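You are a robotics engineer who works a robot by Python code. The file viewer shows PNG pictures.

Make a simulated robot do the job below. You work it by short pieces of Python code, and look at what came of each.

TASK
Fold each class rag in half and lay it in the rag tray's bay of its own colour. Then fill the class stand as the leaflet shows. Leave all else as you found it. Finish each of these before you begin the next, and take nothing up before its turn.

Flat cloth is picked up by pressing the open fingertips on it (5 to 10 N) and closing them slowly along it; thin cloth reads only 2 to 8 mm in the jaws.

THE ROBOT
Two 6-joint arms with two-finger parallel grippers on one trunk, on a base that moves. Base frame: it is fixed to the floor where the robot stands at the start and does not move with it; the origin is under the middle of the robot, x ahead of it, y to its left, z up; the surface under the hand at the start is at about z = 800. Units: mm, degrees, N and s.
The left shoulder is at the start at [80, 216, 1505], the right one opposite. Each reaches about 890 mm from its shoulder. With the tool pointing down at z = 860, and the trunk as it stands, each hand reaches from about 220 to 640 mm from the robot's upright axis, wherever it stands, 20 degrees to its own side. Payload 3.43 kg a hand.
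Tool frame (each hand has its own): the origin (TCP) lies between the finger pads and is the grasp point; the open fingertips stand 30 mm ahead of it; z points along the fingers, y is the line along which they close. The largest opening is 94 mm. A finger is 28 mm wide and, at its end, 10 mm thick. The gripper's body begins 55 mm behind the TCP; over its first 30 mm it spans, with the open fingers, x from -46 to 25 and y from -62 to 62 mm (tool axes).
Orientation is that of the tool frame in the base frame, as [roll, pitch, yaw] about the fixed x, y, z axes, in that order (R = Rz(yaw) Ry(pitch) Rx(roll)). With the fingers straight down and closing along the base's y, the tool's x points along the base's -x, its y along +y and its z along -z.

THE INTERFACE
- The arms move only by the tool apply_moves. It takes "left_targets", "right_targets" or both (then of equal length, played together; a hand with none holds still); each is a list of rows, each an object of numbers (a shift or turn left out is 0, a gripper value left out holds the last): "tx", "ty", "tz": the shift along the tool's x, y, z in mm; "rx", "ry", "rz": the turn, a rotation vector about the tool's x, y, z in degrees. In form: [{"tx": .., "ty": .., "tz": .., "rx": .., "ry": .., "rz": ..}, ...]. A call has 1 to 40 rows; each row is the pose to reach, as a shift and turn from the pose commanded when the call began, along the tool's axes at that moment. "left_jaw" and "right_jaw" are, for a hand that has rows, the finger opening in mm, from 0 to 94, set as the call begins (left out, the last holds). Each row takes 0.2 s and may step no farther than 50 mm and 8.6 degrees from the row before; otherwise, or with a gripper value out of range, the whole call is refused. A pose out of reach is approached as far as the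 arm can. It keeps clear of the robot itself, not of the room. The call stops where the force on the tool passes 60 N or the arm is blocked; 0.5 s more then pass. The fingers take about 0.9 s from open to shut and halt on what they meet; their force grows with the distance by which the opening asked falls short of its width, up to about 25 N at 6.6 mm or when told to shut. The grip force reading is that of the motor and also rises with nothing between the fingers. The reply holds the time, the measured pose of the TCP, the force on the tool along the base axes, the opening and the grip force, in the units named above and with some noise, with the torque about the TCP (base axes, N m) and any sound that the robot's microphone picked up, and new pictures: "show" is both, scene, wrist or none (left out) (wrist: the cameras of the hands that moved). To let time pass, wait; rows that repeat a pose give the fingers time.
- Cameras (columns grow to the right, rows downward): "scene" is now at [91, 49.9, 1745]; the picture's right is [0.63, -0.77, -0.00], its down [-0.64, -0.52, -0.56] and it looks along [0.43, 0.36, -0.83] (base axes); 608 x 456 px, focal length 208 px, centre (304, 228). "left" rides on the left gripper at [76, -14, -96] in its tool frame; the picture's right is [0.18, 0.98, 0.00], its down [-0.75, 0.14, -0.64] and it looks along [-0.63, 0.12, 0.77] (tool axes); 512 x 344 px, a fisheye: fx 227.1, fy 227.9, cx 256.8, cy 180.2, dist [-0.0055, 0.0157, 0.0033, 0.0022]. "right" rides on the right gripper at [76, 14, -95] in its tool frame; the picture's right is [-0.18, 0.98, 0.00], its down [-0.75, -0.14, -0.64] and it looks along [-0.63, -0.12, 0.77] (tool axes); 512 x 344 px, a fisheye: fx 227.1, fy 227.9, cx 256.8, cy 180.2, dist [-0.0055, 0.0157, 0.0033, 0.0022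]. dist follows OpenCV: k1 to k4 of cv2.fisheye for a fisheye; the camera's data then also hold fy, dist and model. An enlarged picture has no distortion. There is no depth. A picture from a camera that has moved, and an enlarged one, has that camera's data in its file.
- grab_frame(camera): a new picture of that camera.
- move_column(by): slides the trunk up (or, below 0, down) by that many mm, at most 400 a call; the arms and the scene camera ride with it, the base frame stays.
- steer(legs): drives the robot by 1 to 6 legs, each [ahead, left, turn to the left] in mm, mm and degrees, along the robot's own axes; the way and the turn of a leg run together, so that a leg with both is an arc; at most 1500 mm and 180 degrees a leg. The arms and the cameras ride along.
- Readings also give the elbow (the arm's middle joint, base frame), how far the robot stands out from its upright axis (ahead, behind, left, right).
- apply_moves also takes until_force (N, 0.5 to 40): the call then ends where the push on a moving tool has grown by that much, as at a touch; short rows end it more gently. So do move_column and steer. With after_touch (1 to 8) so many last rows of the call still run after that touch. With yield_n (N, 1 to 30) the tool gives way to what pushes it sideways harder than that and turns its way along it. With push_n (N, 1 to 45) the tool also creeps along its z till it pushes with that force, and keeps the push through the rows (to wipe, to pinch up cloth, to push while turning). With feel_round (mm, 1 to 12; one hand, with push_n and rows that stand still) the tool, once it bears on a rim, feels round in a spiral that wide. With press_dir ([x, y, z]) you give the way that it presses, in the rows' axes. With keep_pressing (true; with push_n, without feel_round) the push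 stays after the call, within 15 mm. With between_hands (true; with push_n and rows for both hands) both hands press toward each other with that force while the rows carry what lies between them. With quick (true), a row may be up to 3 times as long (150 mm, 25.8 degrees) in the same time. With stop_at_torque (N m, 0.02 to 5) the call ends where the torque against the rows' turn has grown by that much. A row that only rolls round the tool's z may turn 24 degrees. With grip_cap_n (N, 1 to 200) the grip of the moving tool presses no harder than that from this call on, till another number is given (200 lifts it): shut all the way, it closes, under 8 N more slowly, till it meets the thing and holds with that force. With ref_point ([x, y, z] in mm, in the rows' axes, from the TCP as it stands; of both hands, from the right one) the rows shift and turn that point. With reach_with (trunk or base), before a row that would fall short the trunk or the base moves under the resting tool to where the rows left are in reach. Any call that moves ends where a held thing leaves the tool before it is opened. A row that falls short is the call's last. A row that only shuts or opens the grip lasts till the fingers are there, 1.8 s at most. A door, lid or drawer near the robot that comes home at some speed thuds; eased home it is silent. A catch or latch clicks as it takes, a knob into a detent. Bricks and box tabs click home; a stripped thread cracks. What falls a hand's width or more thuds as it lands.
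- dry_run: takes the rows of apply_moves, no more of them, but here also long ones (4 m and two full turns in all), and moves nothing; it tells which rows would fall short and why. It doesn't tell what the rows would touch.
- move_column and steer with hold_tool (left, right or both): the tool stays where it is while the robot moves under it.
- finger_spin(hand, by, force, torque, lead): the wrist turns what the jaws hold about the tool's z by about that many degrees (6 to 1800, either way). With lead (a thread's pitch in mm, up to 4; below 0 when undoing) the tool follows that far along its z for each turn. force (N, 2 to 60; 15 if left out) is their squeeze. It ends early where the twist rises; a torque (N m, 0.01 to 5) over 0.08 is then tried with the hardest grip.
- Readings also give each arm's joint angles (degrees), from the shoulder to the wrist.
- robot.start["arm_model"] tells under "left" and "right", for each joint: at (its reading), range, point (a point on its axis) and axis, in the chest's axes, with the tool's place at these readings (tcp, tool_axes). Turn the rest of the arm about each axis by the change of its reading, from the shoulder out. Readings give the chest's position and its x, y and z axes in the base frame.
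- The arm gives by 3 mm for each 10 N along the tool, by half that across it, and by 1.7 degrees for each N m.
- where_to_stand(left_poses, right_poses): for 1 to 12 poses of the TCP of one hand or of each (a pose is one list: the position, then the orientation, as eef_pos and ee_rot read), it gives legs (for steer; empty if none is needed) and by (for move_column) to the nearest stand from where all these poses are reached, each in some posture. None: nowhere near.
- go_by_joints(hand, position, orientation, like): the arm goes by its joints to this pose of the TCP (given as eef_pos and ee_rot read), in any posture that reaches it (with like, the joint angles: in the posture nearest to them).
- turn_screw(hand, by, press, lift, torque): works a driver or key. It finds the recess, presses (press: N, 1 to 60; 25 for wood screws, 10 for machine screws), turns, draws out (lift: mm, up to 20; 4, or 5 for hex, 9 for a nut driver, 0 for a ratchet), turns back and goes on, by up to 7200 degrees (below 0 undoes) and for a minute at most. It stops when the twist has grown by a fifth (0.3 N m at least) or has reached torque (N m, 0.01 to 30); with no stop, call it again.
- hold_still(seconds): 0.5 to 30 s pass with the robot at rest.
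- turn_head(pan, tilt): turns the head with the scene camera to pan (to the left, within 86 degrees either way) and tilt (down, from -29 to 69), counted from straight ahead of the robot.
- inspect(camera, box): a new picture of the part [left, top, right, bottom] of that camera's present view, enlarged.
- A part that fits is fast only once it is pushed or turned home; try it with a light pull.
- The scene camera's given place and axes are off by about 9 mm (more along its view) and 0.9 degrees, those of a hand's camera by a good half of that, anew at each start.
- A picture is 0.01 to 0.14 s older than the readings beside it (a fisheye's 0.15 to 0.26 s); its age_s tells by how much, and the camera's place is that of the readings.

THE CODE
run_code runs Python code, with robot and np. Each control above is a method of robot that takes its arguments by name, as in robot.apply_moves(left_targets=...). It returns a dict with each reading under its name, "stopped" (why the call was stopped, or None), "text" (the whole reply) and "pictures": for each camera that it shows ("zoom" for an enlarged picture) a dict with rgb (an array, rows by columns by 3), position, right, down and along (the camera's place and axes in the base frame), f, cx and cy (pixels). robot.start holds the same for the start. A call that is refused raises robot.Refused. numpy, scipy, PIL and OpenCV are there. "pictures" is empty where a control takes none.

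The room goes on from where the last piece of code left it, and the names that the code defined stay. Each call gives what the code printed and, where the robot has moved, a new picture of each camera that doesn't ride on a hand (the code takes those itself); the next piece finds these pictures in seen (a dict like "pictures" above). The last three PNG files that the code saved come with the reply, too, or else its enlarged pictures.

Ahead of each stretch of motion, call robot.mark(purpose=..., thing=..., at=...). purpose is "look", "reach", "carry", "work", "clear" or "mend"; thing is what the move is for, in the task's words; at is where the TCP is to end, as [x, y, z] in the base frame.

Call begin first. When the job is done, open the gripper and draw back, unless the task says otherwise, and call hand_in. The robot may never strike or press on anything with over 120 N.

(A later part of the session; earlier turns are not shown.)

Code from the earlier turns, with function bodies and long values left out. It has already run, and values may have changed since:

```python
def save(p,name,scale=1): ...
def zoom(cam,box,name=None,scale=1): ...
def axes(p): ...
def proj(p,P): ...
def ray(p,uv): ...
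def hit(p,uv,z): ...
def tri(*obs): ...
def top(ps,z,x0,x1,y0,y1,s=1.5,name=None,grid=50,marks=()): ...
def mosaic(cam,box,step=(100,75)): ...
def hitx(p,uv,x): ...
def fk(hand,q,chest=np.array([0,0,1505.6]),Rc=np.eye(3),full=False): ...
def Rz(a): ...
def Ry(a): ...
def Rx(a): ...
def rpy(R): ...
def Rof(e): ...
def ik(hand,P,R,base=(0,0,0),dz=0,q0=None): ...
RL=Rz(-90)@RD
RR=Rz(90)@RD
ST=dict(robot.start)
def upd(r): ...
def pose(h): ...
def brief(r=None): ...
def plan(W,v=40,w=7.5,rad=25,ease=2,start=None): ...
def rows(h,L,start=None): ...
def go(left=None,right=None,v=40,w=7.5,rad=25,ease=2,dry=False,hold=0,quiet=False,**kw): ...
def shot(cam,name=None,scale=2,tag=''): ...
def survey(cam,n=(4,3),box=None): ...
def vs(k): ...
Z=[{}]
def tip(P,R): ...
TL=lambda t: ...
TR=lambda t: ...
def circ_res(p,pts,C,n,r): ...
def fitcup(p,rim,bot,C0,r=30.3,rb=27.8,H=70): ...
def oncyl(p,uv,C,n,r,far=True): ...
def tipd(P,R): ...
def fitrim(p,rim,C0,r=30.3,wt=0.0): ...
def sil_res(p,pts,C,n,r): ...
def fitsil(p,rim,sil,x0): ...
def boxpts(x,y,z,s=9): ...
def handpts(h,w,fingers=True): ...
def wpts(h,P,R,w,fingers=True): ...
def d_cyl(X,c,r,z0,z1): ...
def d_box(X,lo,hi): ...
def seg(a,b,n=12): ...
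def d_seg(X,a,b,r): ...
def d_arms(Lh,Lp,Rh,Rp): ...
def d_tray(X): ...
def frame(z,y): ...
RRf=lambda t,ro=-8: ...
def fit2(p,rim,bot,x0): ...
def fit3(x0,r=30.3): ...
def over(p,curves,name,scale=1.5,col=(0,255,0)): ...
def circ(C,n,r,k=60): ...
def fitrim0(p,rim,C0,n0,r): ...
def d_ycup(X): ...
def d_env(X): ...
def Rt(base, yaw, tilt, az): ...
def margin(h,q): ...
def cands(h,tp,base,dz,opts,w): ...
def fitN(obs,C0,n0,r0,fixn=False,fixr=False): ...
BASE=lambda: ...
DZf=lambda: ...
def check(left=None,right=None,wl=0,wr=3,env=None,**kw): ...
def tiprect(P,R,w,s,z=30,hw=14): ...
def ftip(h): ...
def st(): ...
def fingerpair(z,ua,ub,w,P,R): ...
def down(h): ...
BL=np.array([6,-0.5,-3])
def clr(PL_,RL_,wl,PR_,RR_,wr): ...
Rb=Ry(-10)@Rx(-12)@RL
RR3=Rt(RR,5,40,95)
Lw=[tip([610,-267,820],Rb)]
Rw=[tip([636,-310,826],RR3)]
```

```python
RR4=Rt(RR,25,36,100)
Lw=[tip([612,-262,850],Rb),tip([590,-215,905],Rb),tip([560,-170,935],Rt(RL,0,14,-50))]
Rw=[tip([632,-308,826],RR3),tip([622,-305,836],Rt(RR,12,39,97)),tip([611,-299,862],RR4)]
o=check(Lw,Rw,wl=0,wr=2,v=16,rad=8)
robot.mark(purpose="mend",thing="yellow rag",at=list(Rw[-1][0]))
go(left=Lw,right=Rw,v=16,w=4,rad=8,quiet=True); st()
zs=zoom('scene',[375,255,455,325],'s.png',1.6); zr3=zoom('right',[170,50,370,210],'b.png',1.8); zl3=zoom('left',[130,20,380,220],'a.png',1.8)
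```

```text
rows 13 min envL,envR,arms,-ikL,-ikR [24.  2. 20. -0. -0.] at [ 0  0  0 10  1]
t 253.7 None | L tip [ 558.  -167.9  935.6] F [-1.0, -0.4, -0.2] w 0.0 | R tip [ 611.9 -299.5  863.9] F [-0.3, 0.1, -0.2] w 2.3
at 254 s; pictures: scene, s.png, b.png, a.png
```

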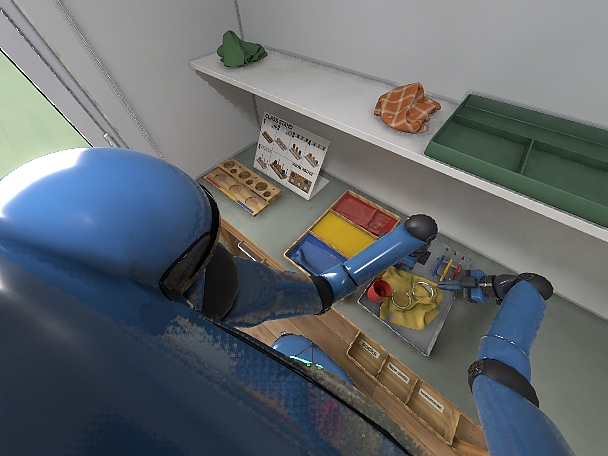

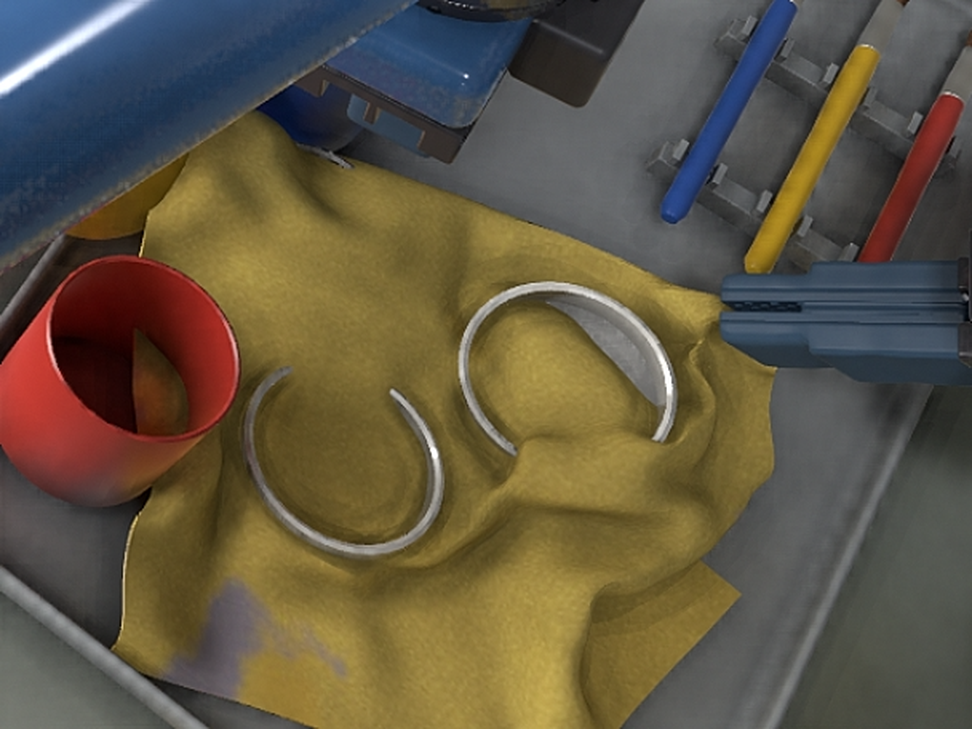

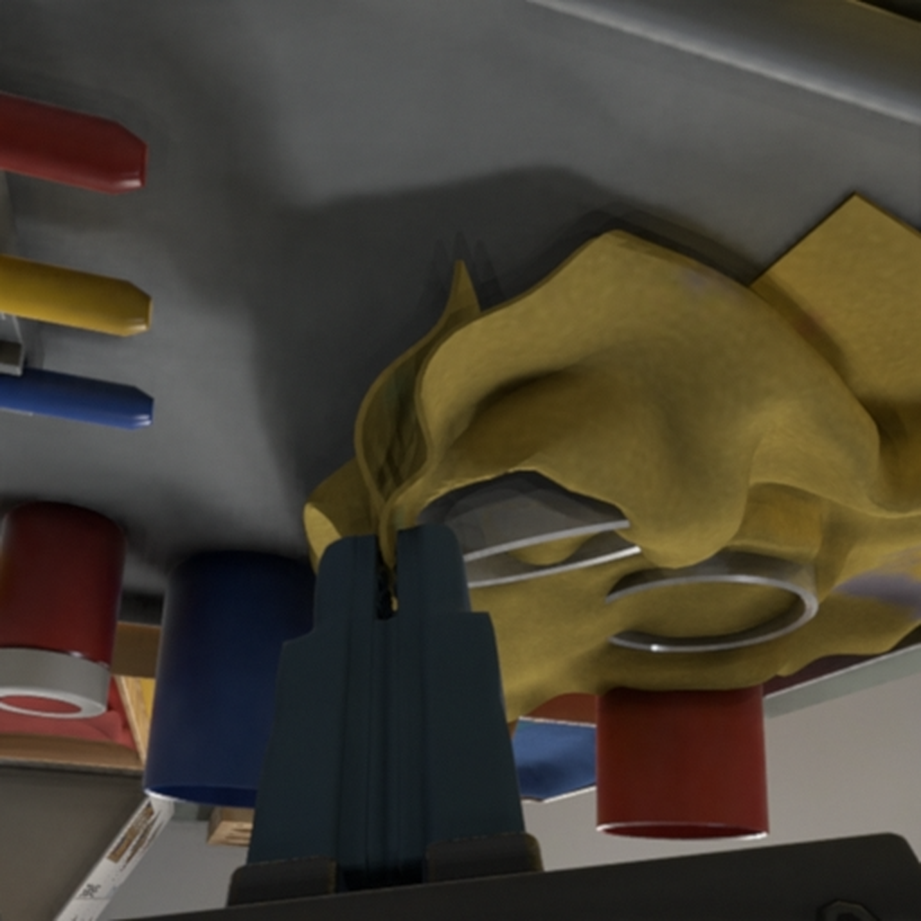

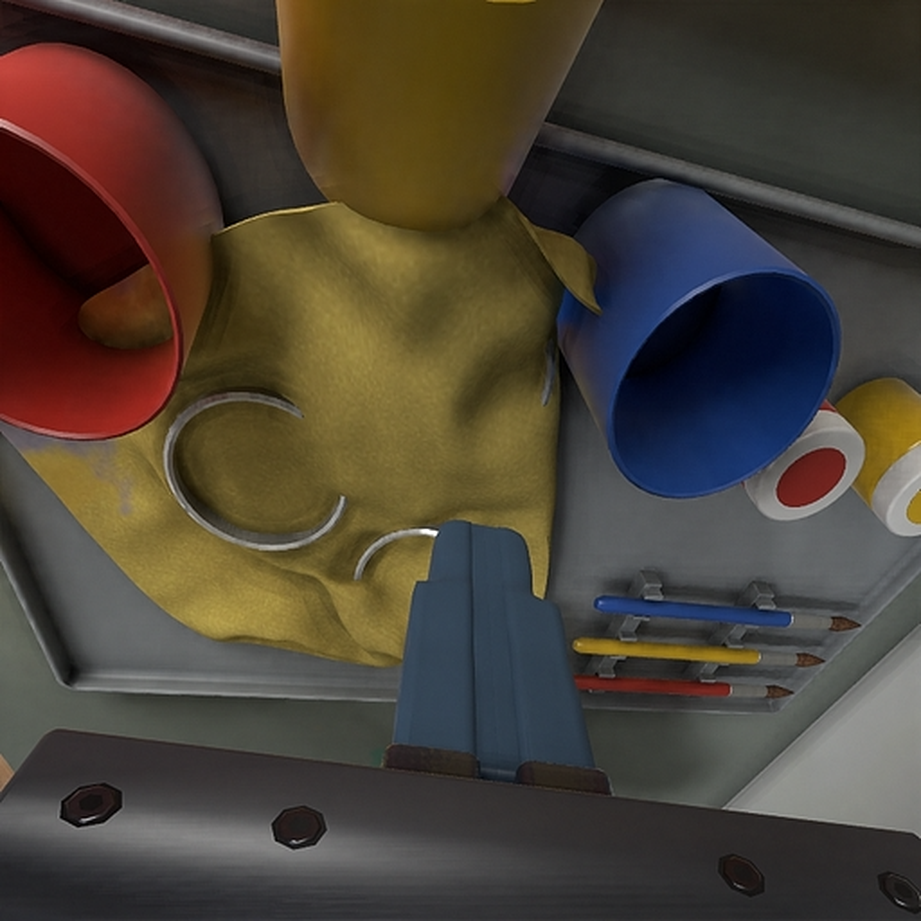

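```python
Rw_=Rz(35)@Rx(-14)@RL
for az in(25,35,45):
  for tl in(8,16):
    Rq_=Rz(az)@Rx(-tl)@RL; c=np.array([570,-274])+32.8*np.array([np.cos(np.radians(az)),np.sin(np.radians(az))]); Tq=np.r_[c,811+14*np.sin(np.radians(tl))]
    print(az,tl,[clr(tip(Tq,Rq_)[0],Rq_,22,tip(t_,Rt(RR,25,45,100))[0],Rt(RR,25,45,100),2) for t_ in([625,-312,826],[605,-325,870])])
```

```text
25 8 [{'ik': (0, 10), 'elbow': (35, 12), 'env': (22, 8), 'arms': 35, 'zmin': (811, 814)}, {'ik': (0, 0), 'elbow': (35, 44), 'env': (22, 47), 'arms': 32, 'zmin': (811, 858)}]
25 16 [{'ik': (0, 10), 'elbow': (48, 12), 'env': (26, 8), 'arms': 36, 'zmin': (811, 814)}, {'ik': (0, 0), 'elbow': (48, 44), 'env': (26, 47), 'arms': 46, 'zmin': (811, 858)}]
35 8 [{'ik': (0, 10), 'elbow': (40, 12), 'env': (29, 8), 'arms': 38, 'zmin': (811, 814)}, {'ik': (0, 0), 'elbow': (40, 44), 'env': (29, 47), 'arms': 33, 'zmin': (811, 858)}]
35 16 [{'ik': (0, 10), 'elbow': (53, 12), 'env': (18, 8), 'arms': 39, 'zmin': (811, 814)}, {'ik': (0, 0), 'elbow': (53, 44), 'env': (18, 47), 'arms': 48, 'zmin': (811, 858)}]
45 8 [{'ik': (0, 10), 'elbow': (44, 12), 'env': (19, 8), 'arms': 40, 'zmin': (811, 814)}, {'ik': (0, 0), 'elbow': (44, 44), 'env': (19, 47), 'arms': 36, 'zmin': (811, 858)}]
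45 16 [{'ik': (0, 10), 'elbow': (57, 12), 'env': (10, 8), 'arms': 41, 'zmin': (811, 814)}, {'ik': (0, 0), 'elbow': (57, 44), 'env': (10, 47), 'arms': 50, 'zmin': (811, 858)}]
at 254 s; pictures: none, as the robot has not moved
```

```python
Rq=Rz(35)@Rx(-12)@RL; RR5=Rt(RR,25,38,100)
Tq=np.r_[np.array([570,-274])+32.8*np.array([np.cos(np.radians(35)),np.sin(np.radians(35))]),814]
Lw=[tip([578,-222,905],Rz(18)@Rx(-12)@RL),tip(Tq-45*Rq[:,2],Rq)]
Rw=[tip([620,-306,843],RR5),tip([624,-309,826],RR5)]
o=check(Lw,Rw,wl=24,wr=2,v=22,rad=12)
if o[:,:3].min()>5:
    robot.mark(purpose="mend",thing="yellow rag",at=list(Lw[-1][0]))
    go(left=Lw,right=Rw,v=22,rad=12,quiet=True,left_jaw=24); st()
    zs=zoom('scene',[375,255,455,325],'s.png',1.6); zr3=zoom('right',[170,50,370,210],'b.png',1.8); zl3=zoom('left',[130,40,360,220],'a.png',1.8)
```

```text
rows 8 min envL,envR,arms,-ikL,-ikR [37. 10. 51. -0. -0.] at [2 7 7 5 2]
t 255.9 None | L tip [ 592.7 -247.2  856.1] F [1.0, 0.1, -0.3] w 23.9 | R tip [ 623.9 -311.2  824.6] F [0.5, 0.1, 1.0] w 2.3
at 256 s; pictures: scene, s.png, b.png, a.png
```

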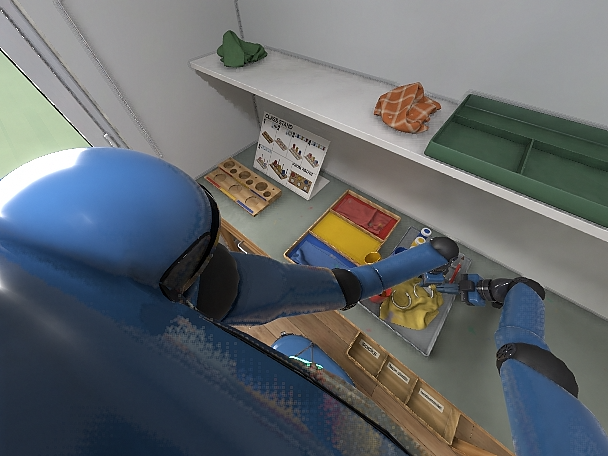

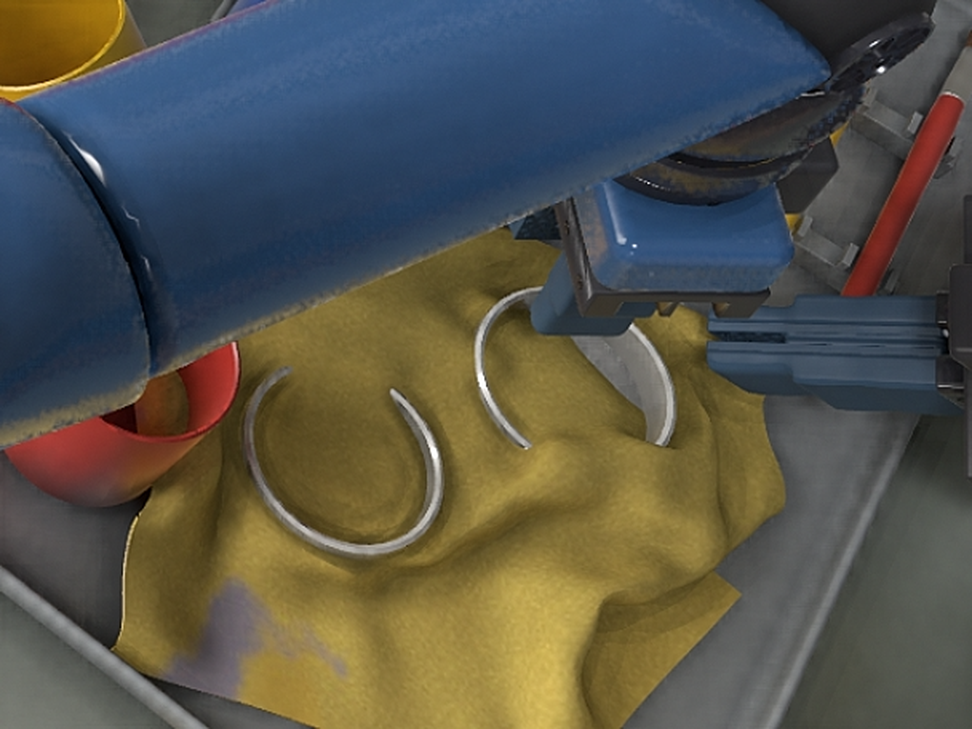

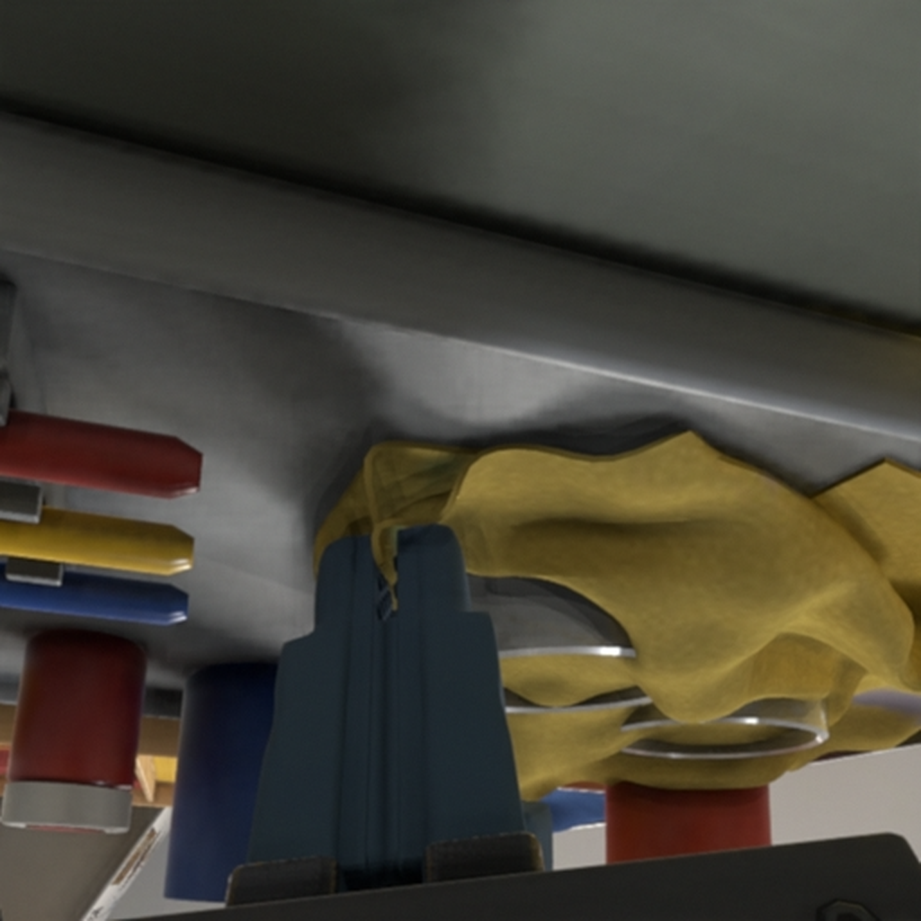

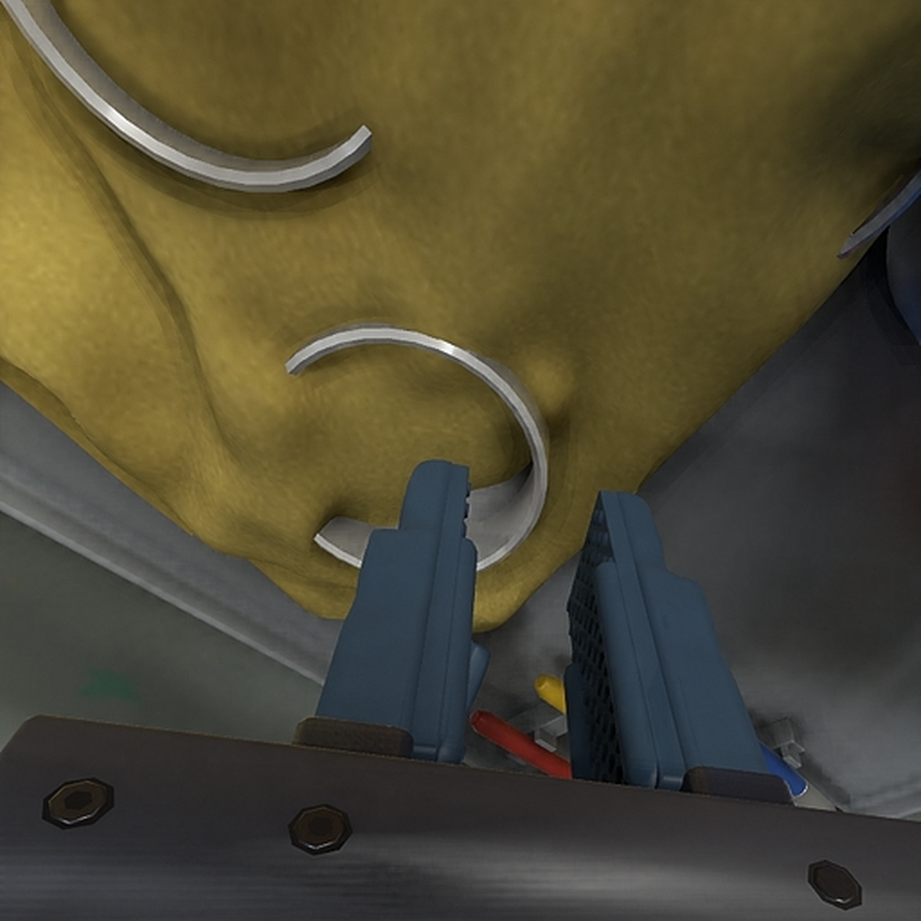

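```python
p3=np.array([(286,367),(320,338),(370,324),(430,333),(490,362),(533,410),(549,470),(538,525),(505,562),(480,574),(358,568),(314,540)])/1.8
f=fitN([(zl3,p3)],[570,-274,826],[0,0,1],34,fixr=True); P,R=pose('left'); Cd=f[0]-R@BL; print(f,'corrected',Cd)
er=Rq[:,1]; n=f[1]/np.linalg.norm(f[1])
rimp=Cd+31.5*er; rimp[2]=Cd[2]-31.5*(n[:2]@er[:2])/n[2]; print('rim point',rimp)
Tq=rimp+[0,0,-9]
robot.mark(purpose="mend",thing="yellow rag",at=list(tip(Tq,Rq)[0]))
go(left=[tip(Tq-22*Rq[:,2],Rq),tip(Tq,Rq)],v=7,rad=4,quiet=True,left_jaw=14,until_force=4); st()
zr3=zoom('right',[170,50,370,210],'b.png',1.8); zl3=zoom('left',[130,40,360,220],'a.png',1.8)
```

```text
(array([ 574.2, -266.9,  824.3]), array([ -7.,   3., 100.]), np.float64(34.0), np.float64(0.31)) corrected [ 578.3 -272.   822.6]
rim point [ 604.1 -253.9  823.9]
t 258.3 None | L tip [ 603.6 -255.1  814.5] F [0.4, 0.8, 0.8] w 13.8 | R tip [ 623.8 -311.1  824.7] F [0.3, 0.9, -0.2] w 2.3
at 258 s; pictures: scene, b.png, a.png
```

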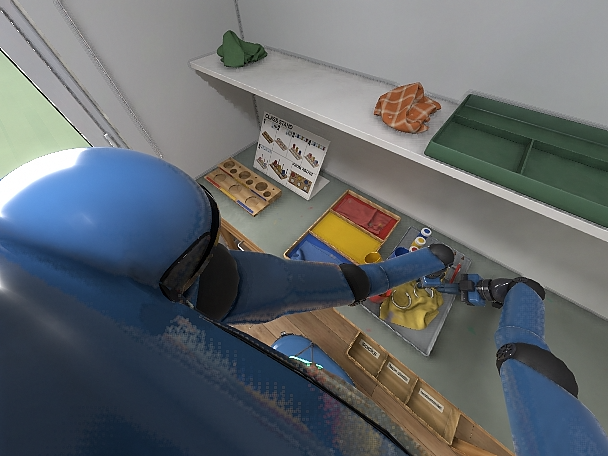

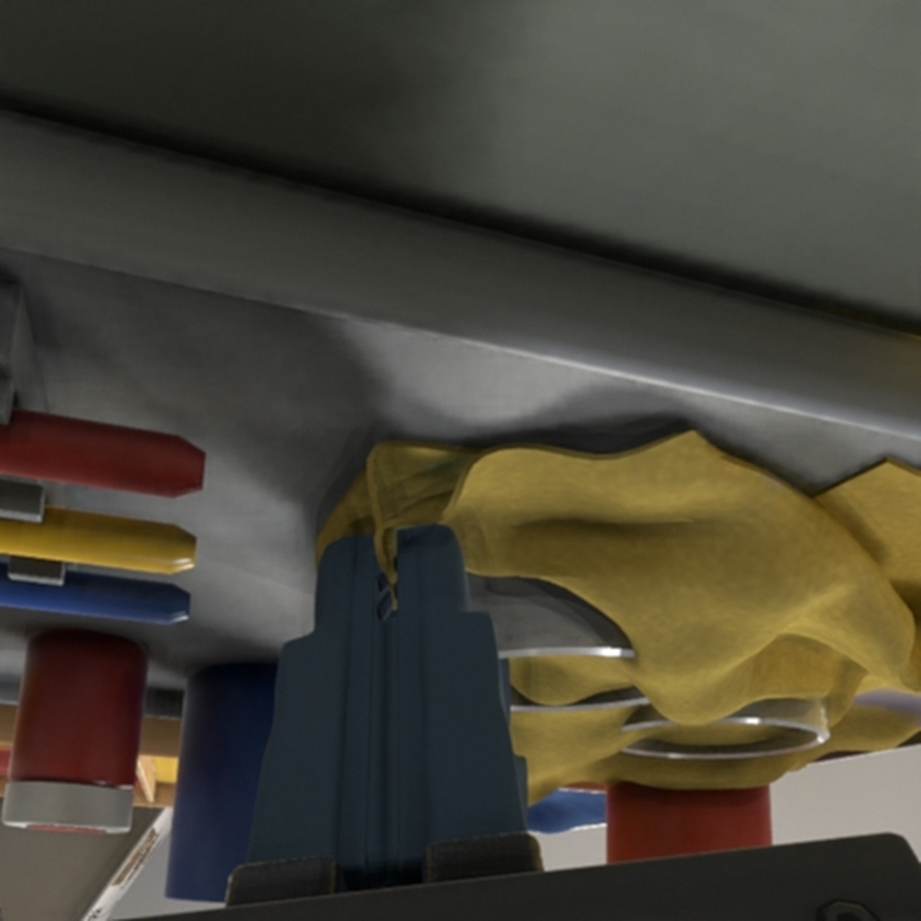

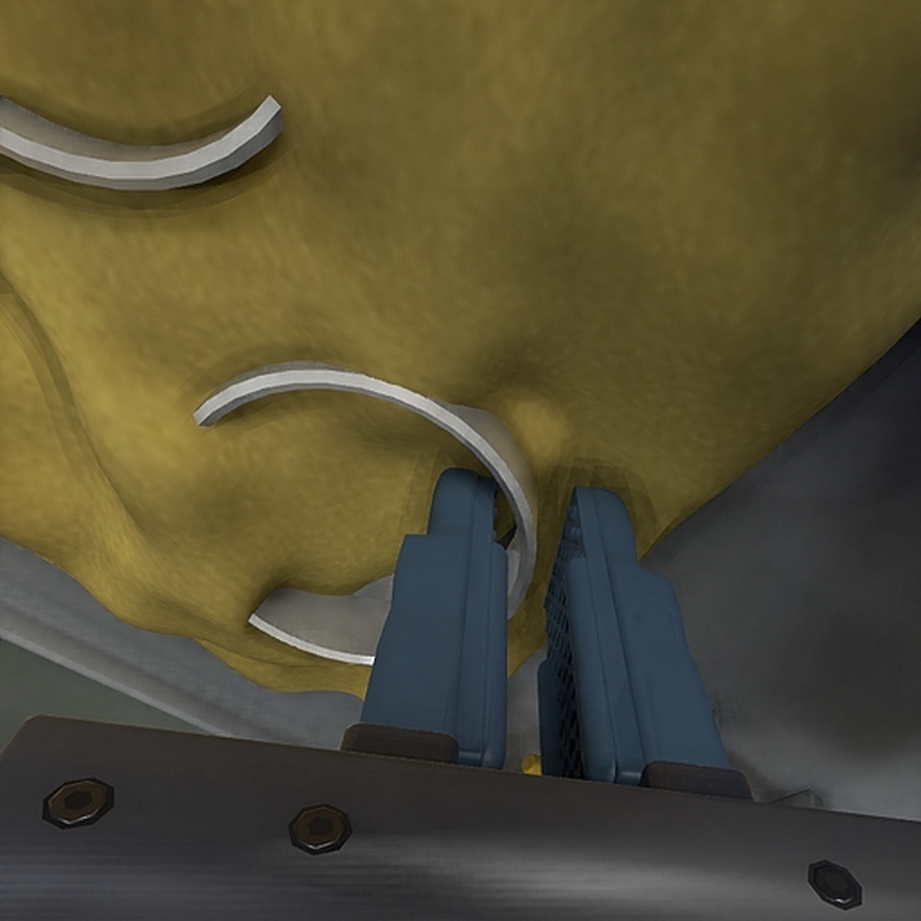

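```python
P,R=pose('left')
robot.mark(purpose="mend",thing="yellow rag",at=list(tip([612,-315,860],RR5)[0]))
go(left=[(P+[0,0,1.5]-1.0*er,R)],v=5,quiet=True,left_jaw=0,hold=2); st(); print(ST['left_grip_force'])
def pull(h,d,F,n,shift=None,**kw):
    P,R=pose(h); d=np.array(d,float); d/=np.linalg.norm(d); sh=np.zeros(3) if shift is None else np.array(shift,float)
    rws=rows(h,[(P+sh*(i+1)/n,R) for i in range(n)])
    upd(robot.apply_moves(**{h+'_targets':rws},push_n=F,press_dir=[float(x) for x in R.T@d],**kw)); st()
go(right=[tip([615,-311,848],RR5)],v=6,quiet=True,until_force=4); st()
pull('right',[.25,-.3,.92],4,6)
zs=zoom('scene',[375,255,455,325],'s.png',1.6); zr3=zoom('right',[170,50,370,210],'b.png',1.8); zl3=zoom('left',[130,40,360,220],'a.png',1.8)
```

```text
t 259.0 None | L tip [ 602.9 -255.2  816.3] F [0.5, 0.9, 0.8] w 6.8 | R tip [ 623.8 -311.1  824.8] F [-0.6, -0.2, -0.1] w 2.3
7.5
t 260.7 None | L tip [ 603.6 -255.7  817.7] F [-0.3, -0.3, 1.3] w 6.8 | R tip [ 613.8 -311.   848.2] F [-0.1, 1.0, -1.7] w 2.3
t 262.4 None | L tip [ 603.6 -255.7  818.1] F [0.2, -0.8, 2.6] w 6.7 | R tip [ 614.8 -311.5  850.6] F [-0.4, 0.8, -2.6] w 2.3
at 262 s; pictures: scene, s.png, b.png, a.png
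```

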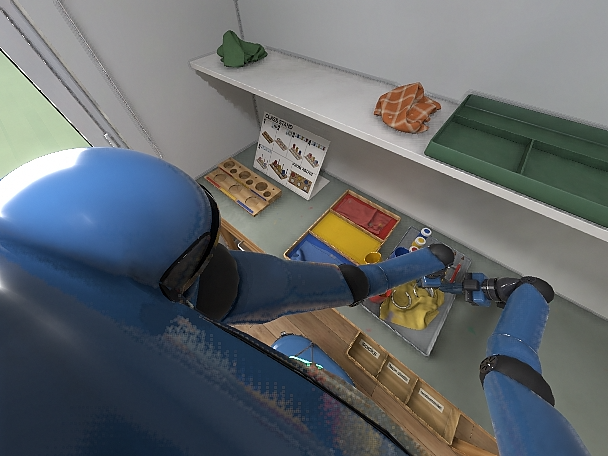

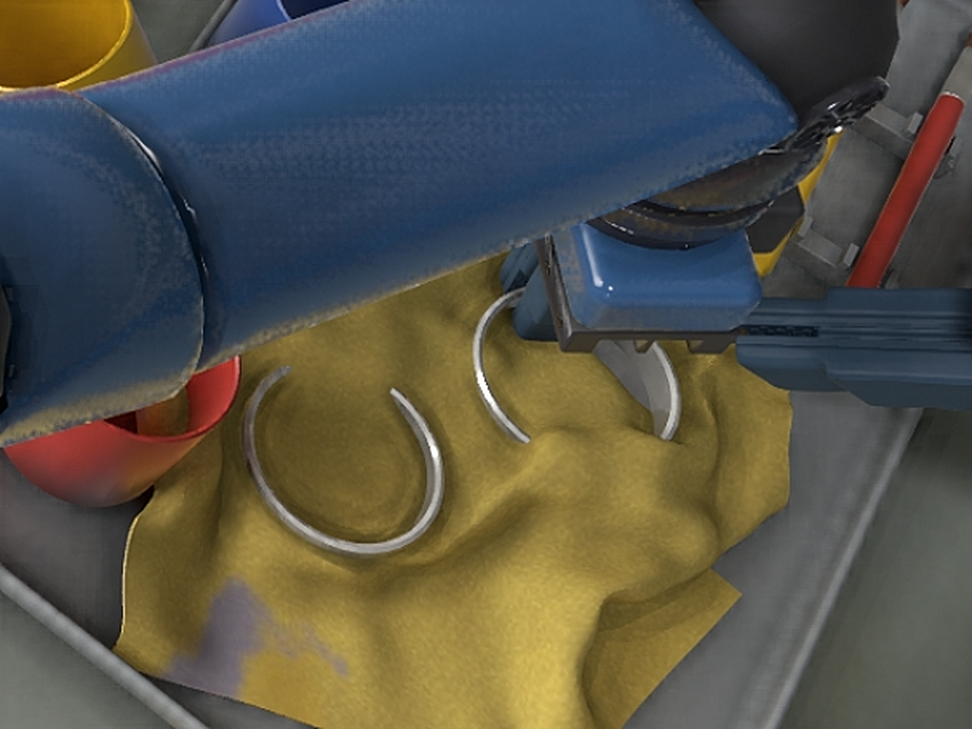

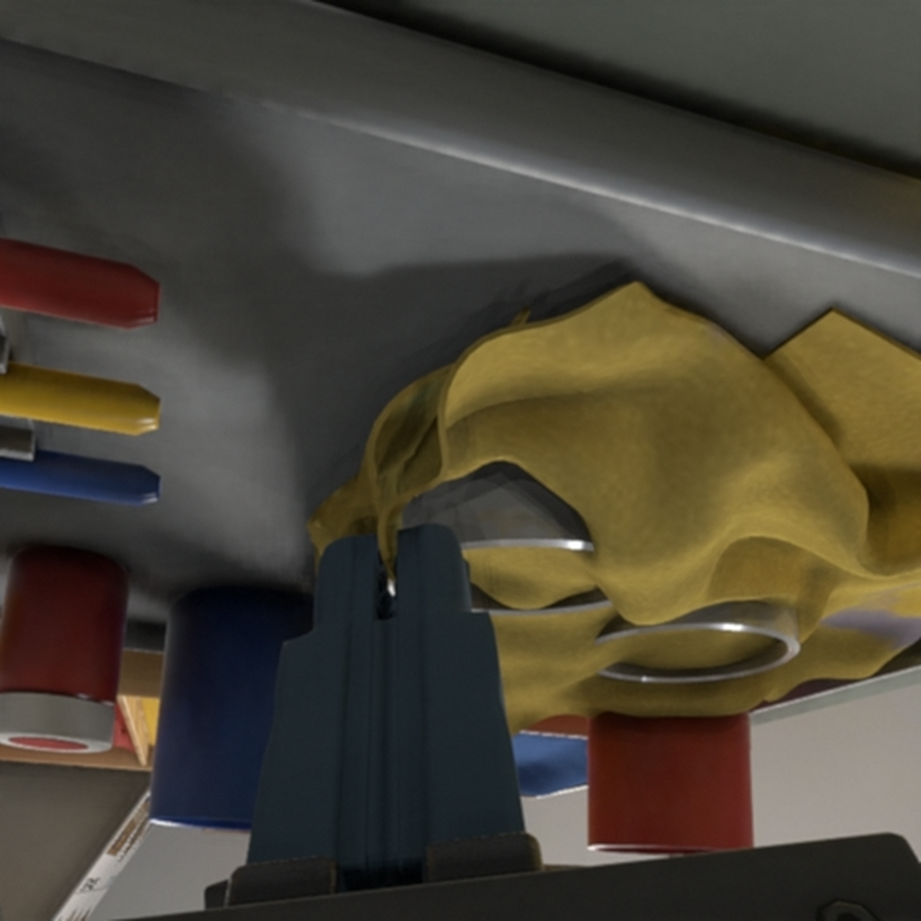

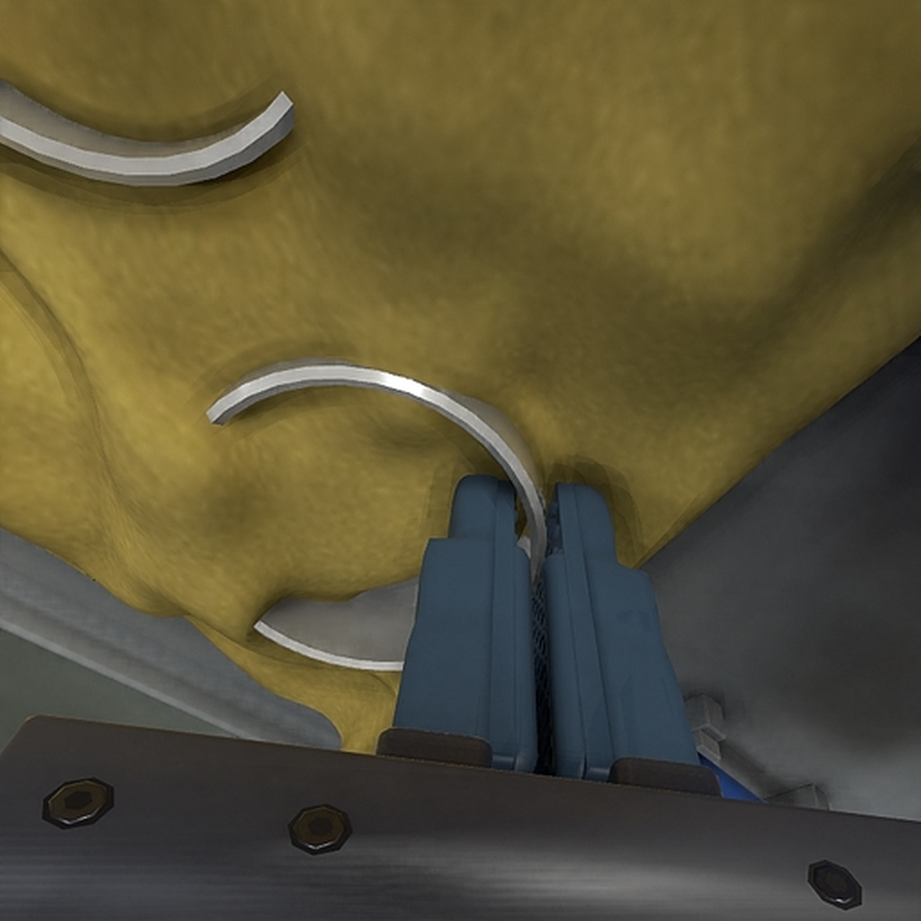

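```python
print(ST['left_grip_force'])
robot.mark(purpose="mend",thing="yellow rag",at=list(tip([628,-342,824],RR5)[0]))
go(right=[tip([620,-325,839],RR5),tip([625,-335,823],RR5)],v=6,rad=5,quiet=True); st()
pull('right',[.38,-.82,.42],9,7)
zs=zoom('scene',[375,255,455,325],'s.png',1.6); zr3=zoom('right',[170,50,370,210],'b.png',1.8); zl3=zoom('left',[130,40,360,220],'a.png',1.8)
```

```text
6.8
t 264.5 None | L tip [ 602.5 -257.5  818.1] F [1.0, -3.9, 1.6] w 6.7 | R tip [ 622.2 -331.1  825.8] F [-0.6, 5.3, -0.8] w 2.3
t 265.9 None | L tip [ 602.6 -257.9  818.3] F [1.4, -5.5, 2.2] w 6.7 | R tip [ 623.5 -335.9  827.6] F [-2.0, 5.3, -1.2] w 2.3
at 266 s; pictures: scene, s.png, b.png, a.png
```

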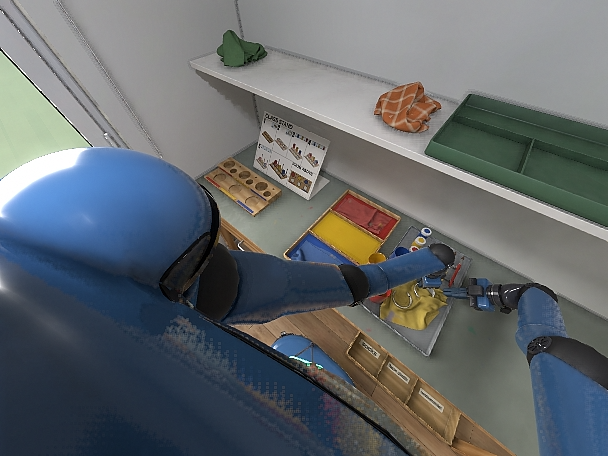

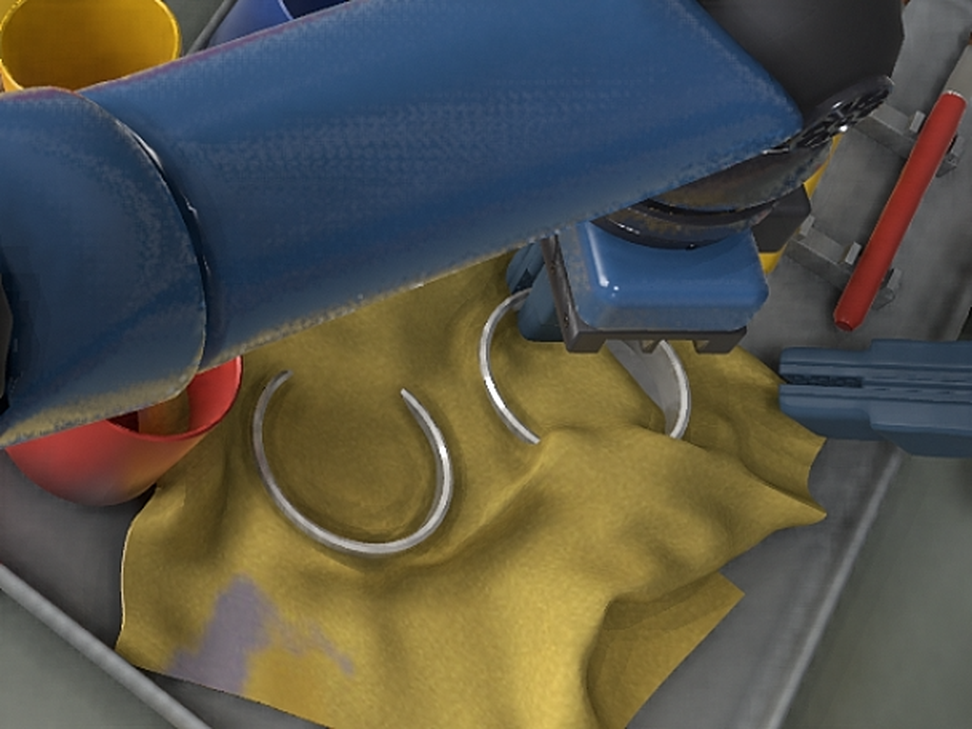

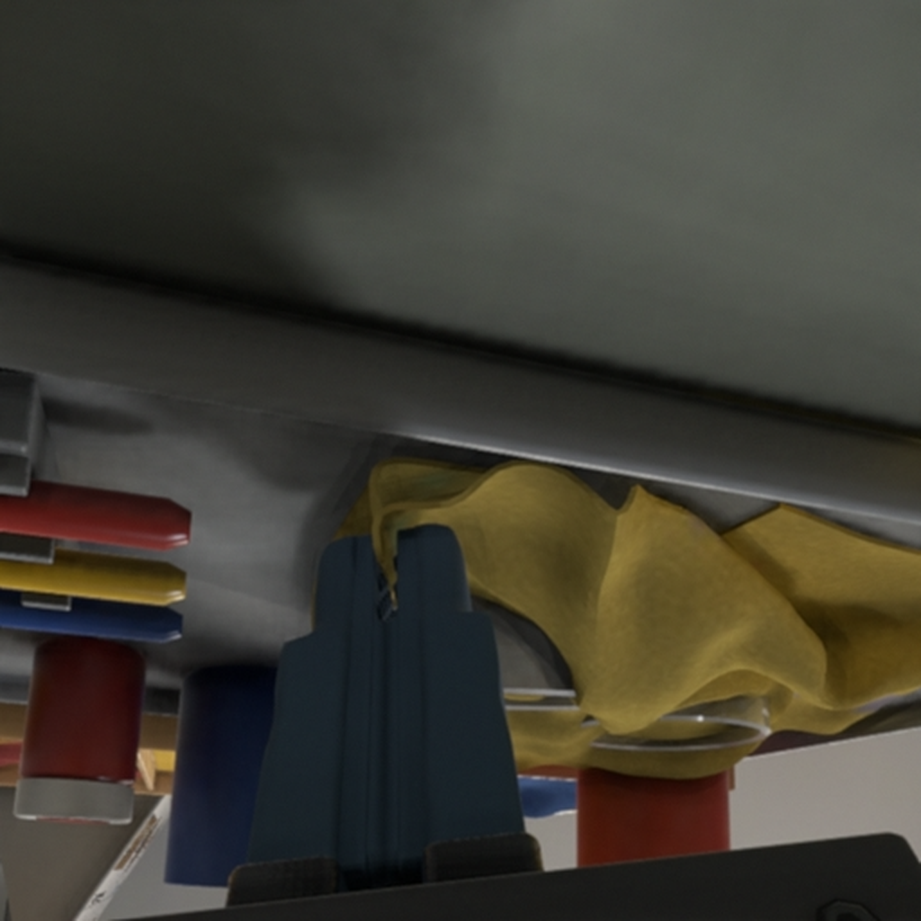

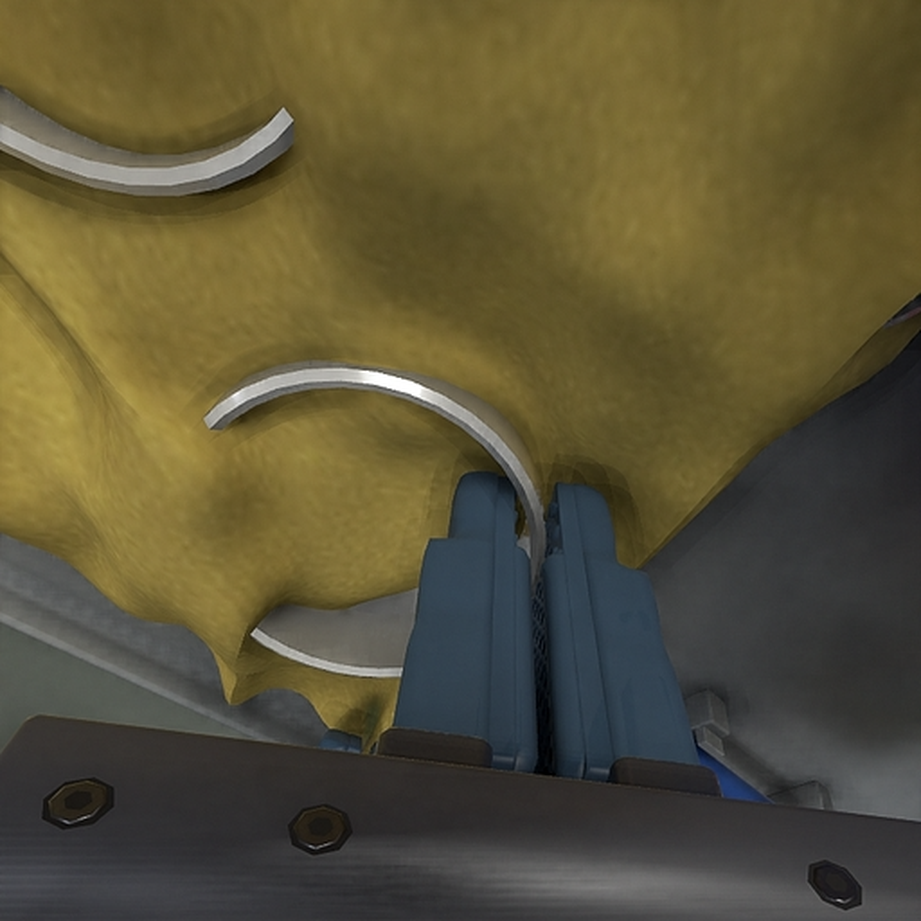

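```python
robot.mark(purpose="mend",thing="yellow rag",at=list(tip([615,-318,870],RR5)[0]))
go(right=[tip([621,-328,841],RR5),tip([616,-317,851],RR5)],v=5,rad=5,quiet=True); st()
pull('right',[.1,-.2,.97],5,7,left_targets=None) if False else pull('right',[.1,-.2,.97],5,7)
print(ST['left_grip_force'])
zs=zoom('scene',[375,255,455,325],'s.png',1.6); zr3=zoom('right',[170,50,370,210],'b.png',1.8); zl3=zoom('left',[130,40,360,220],'a.png',1.8)
```

```text
t 268.3 None | L tip [ 603.  -256.8  818.2] F [-0.4, -1.0, 2.9] w 6.8 | R tip [ 619.4 -318.8  850. ] F [-0.2, -0.2, -1.1] w 2.3
t 270.2 None | L tip [ 603.3 -257.   818.5] F [-0.5, -0.7, 3.6] w 6.7 | R tip [ 619.5 -317.7  853.8] F [-1.0, 2.2, -2.8] w 2.3
6.0
at 270 s; pictures: scene, s.png, b.png, a.png
```

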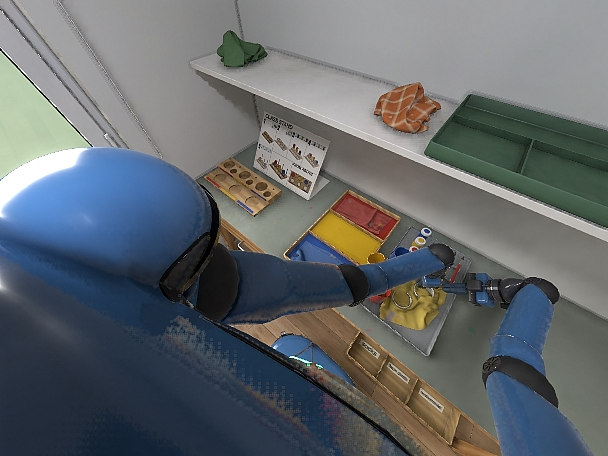

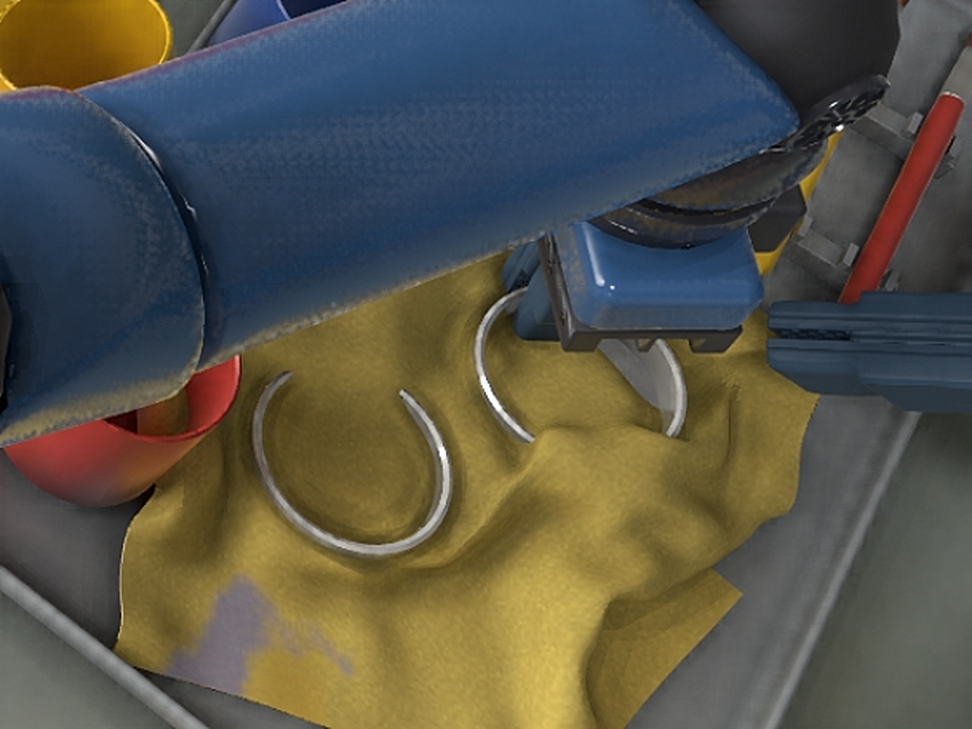

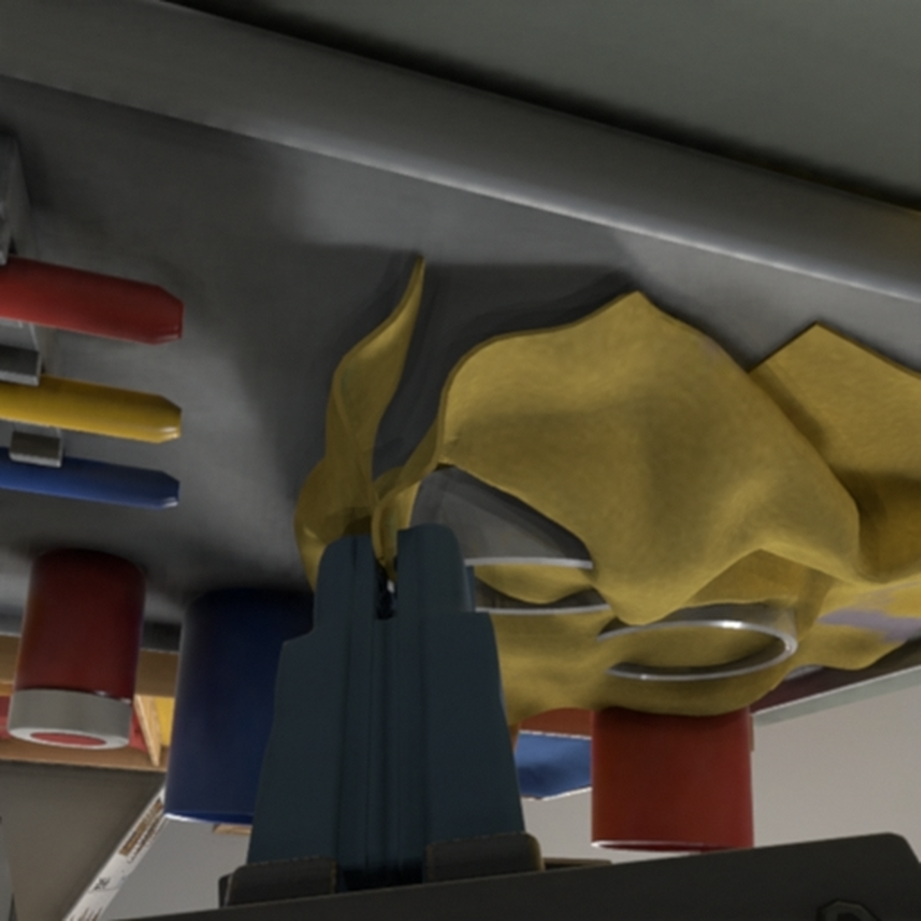

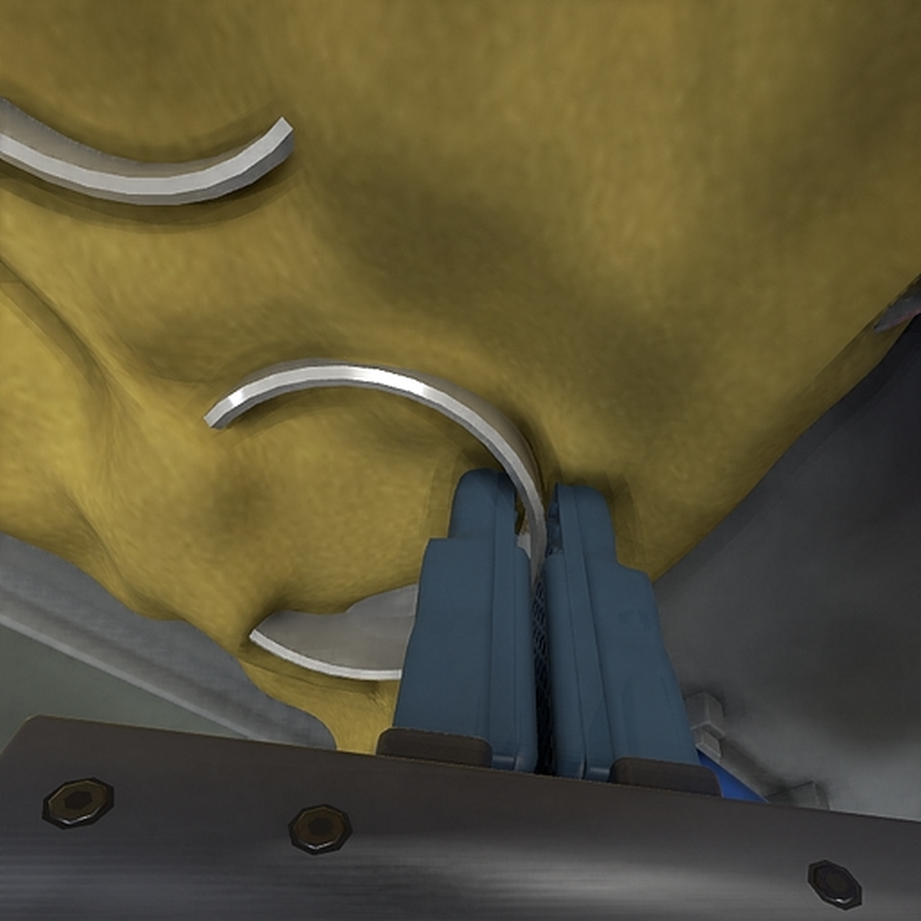

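```python
RR6=Rt(RR,35,34,110)
Rw=[tip([636,-316,848],RR5),tip([648,-311,840],RR6)]
o=check(None,Rw+[tip([662,-318,848],RR6)],wl=7,wr=2,v=6)
robot.mark(purpose="mend",thing="yellow rag",at=list(Rw[-1][0]))
upd(robot.apply_moves(left_targets=Z,left_jaw=0,grip_cap_n=200)); print(ST['left_grip_force'],ST['left_gripper_width'])
go(right=Rw,v=6,w=3,rad=5,quiet=True); st()
pull('right',[.72,-.42,.55],9,7)
zs=zoom('scene',[375,255,455,325],'s.png',1.6); zr3=zoom('right',[170,50,370,210],'b.png',1.8); zl3=zoom('left',[130,40,360,220],'a.png',1.8)
```

```text
rows 11 min envL,envR,arms,-ikL,-ikR [ 28.   9.  40.  -0. -24.] at [ 0  7  0  0 10]
6.4 6.7
t 272.3 None | L tip [ 603.8 -256.6  819.4] F [2.5, -1.0, 3.0] w 6.7 | R tip [ 637.2 -315.9  846.2] F [-2.8, 1.6, -1.7] w 2.2
t 273.2 None | L tip [ 604.  -256.7  819.9] F [2.2, -2.3, 3.6] w 6.7 | R tip [ 637.7 -316.2  847.7] F [-3.5, 2.8, -2.8] w 2.2
at 273 s; pictures: scene, s.png, b.png, a.png
```

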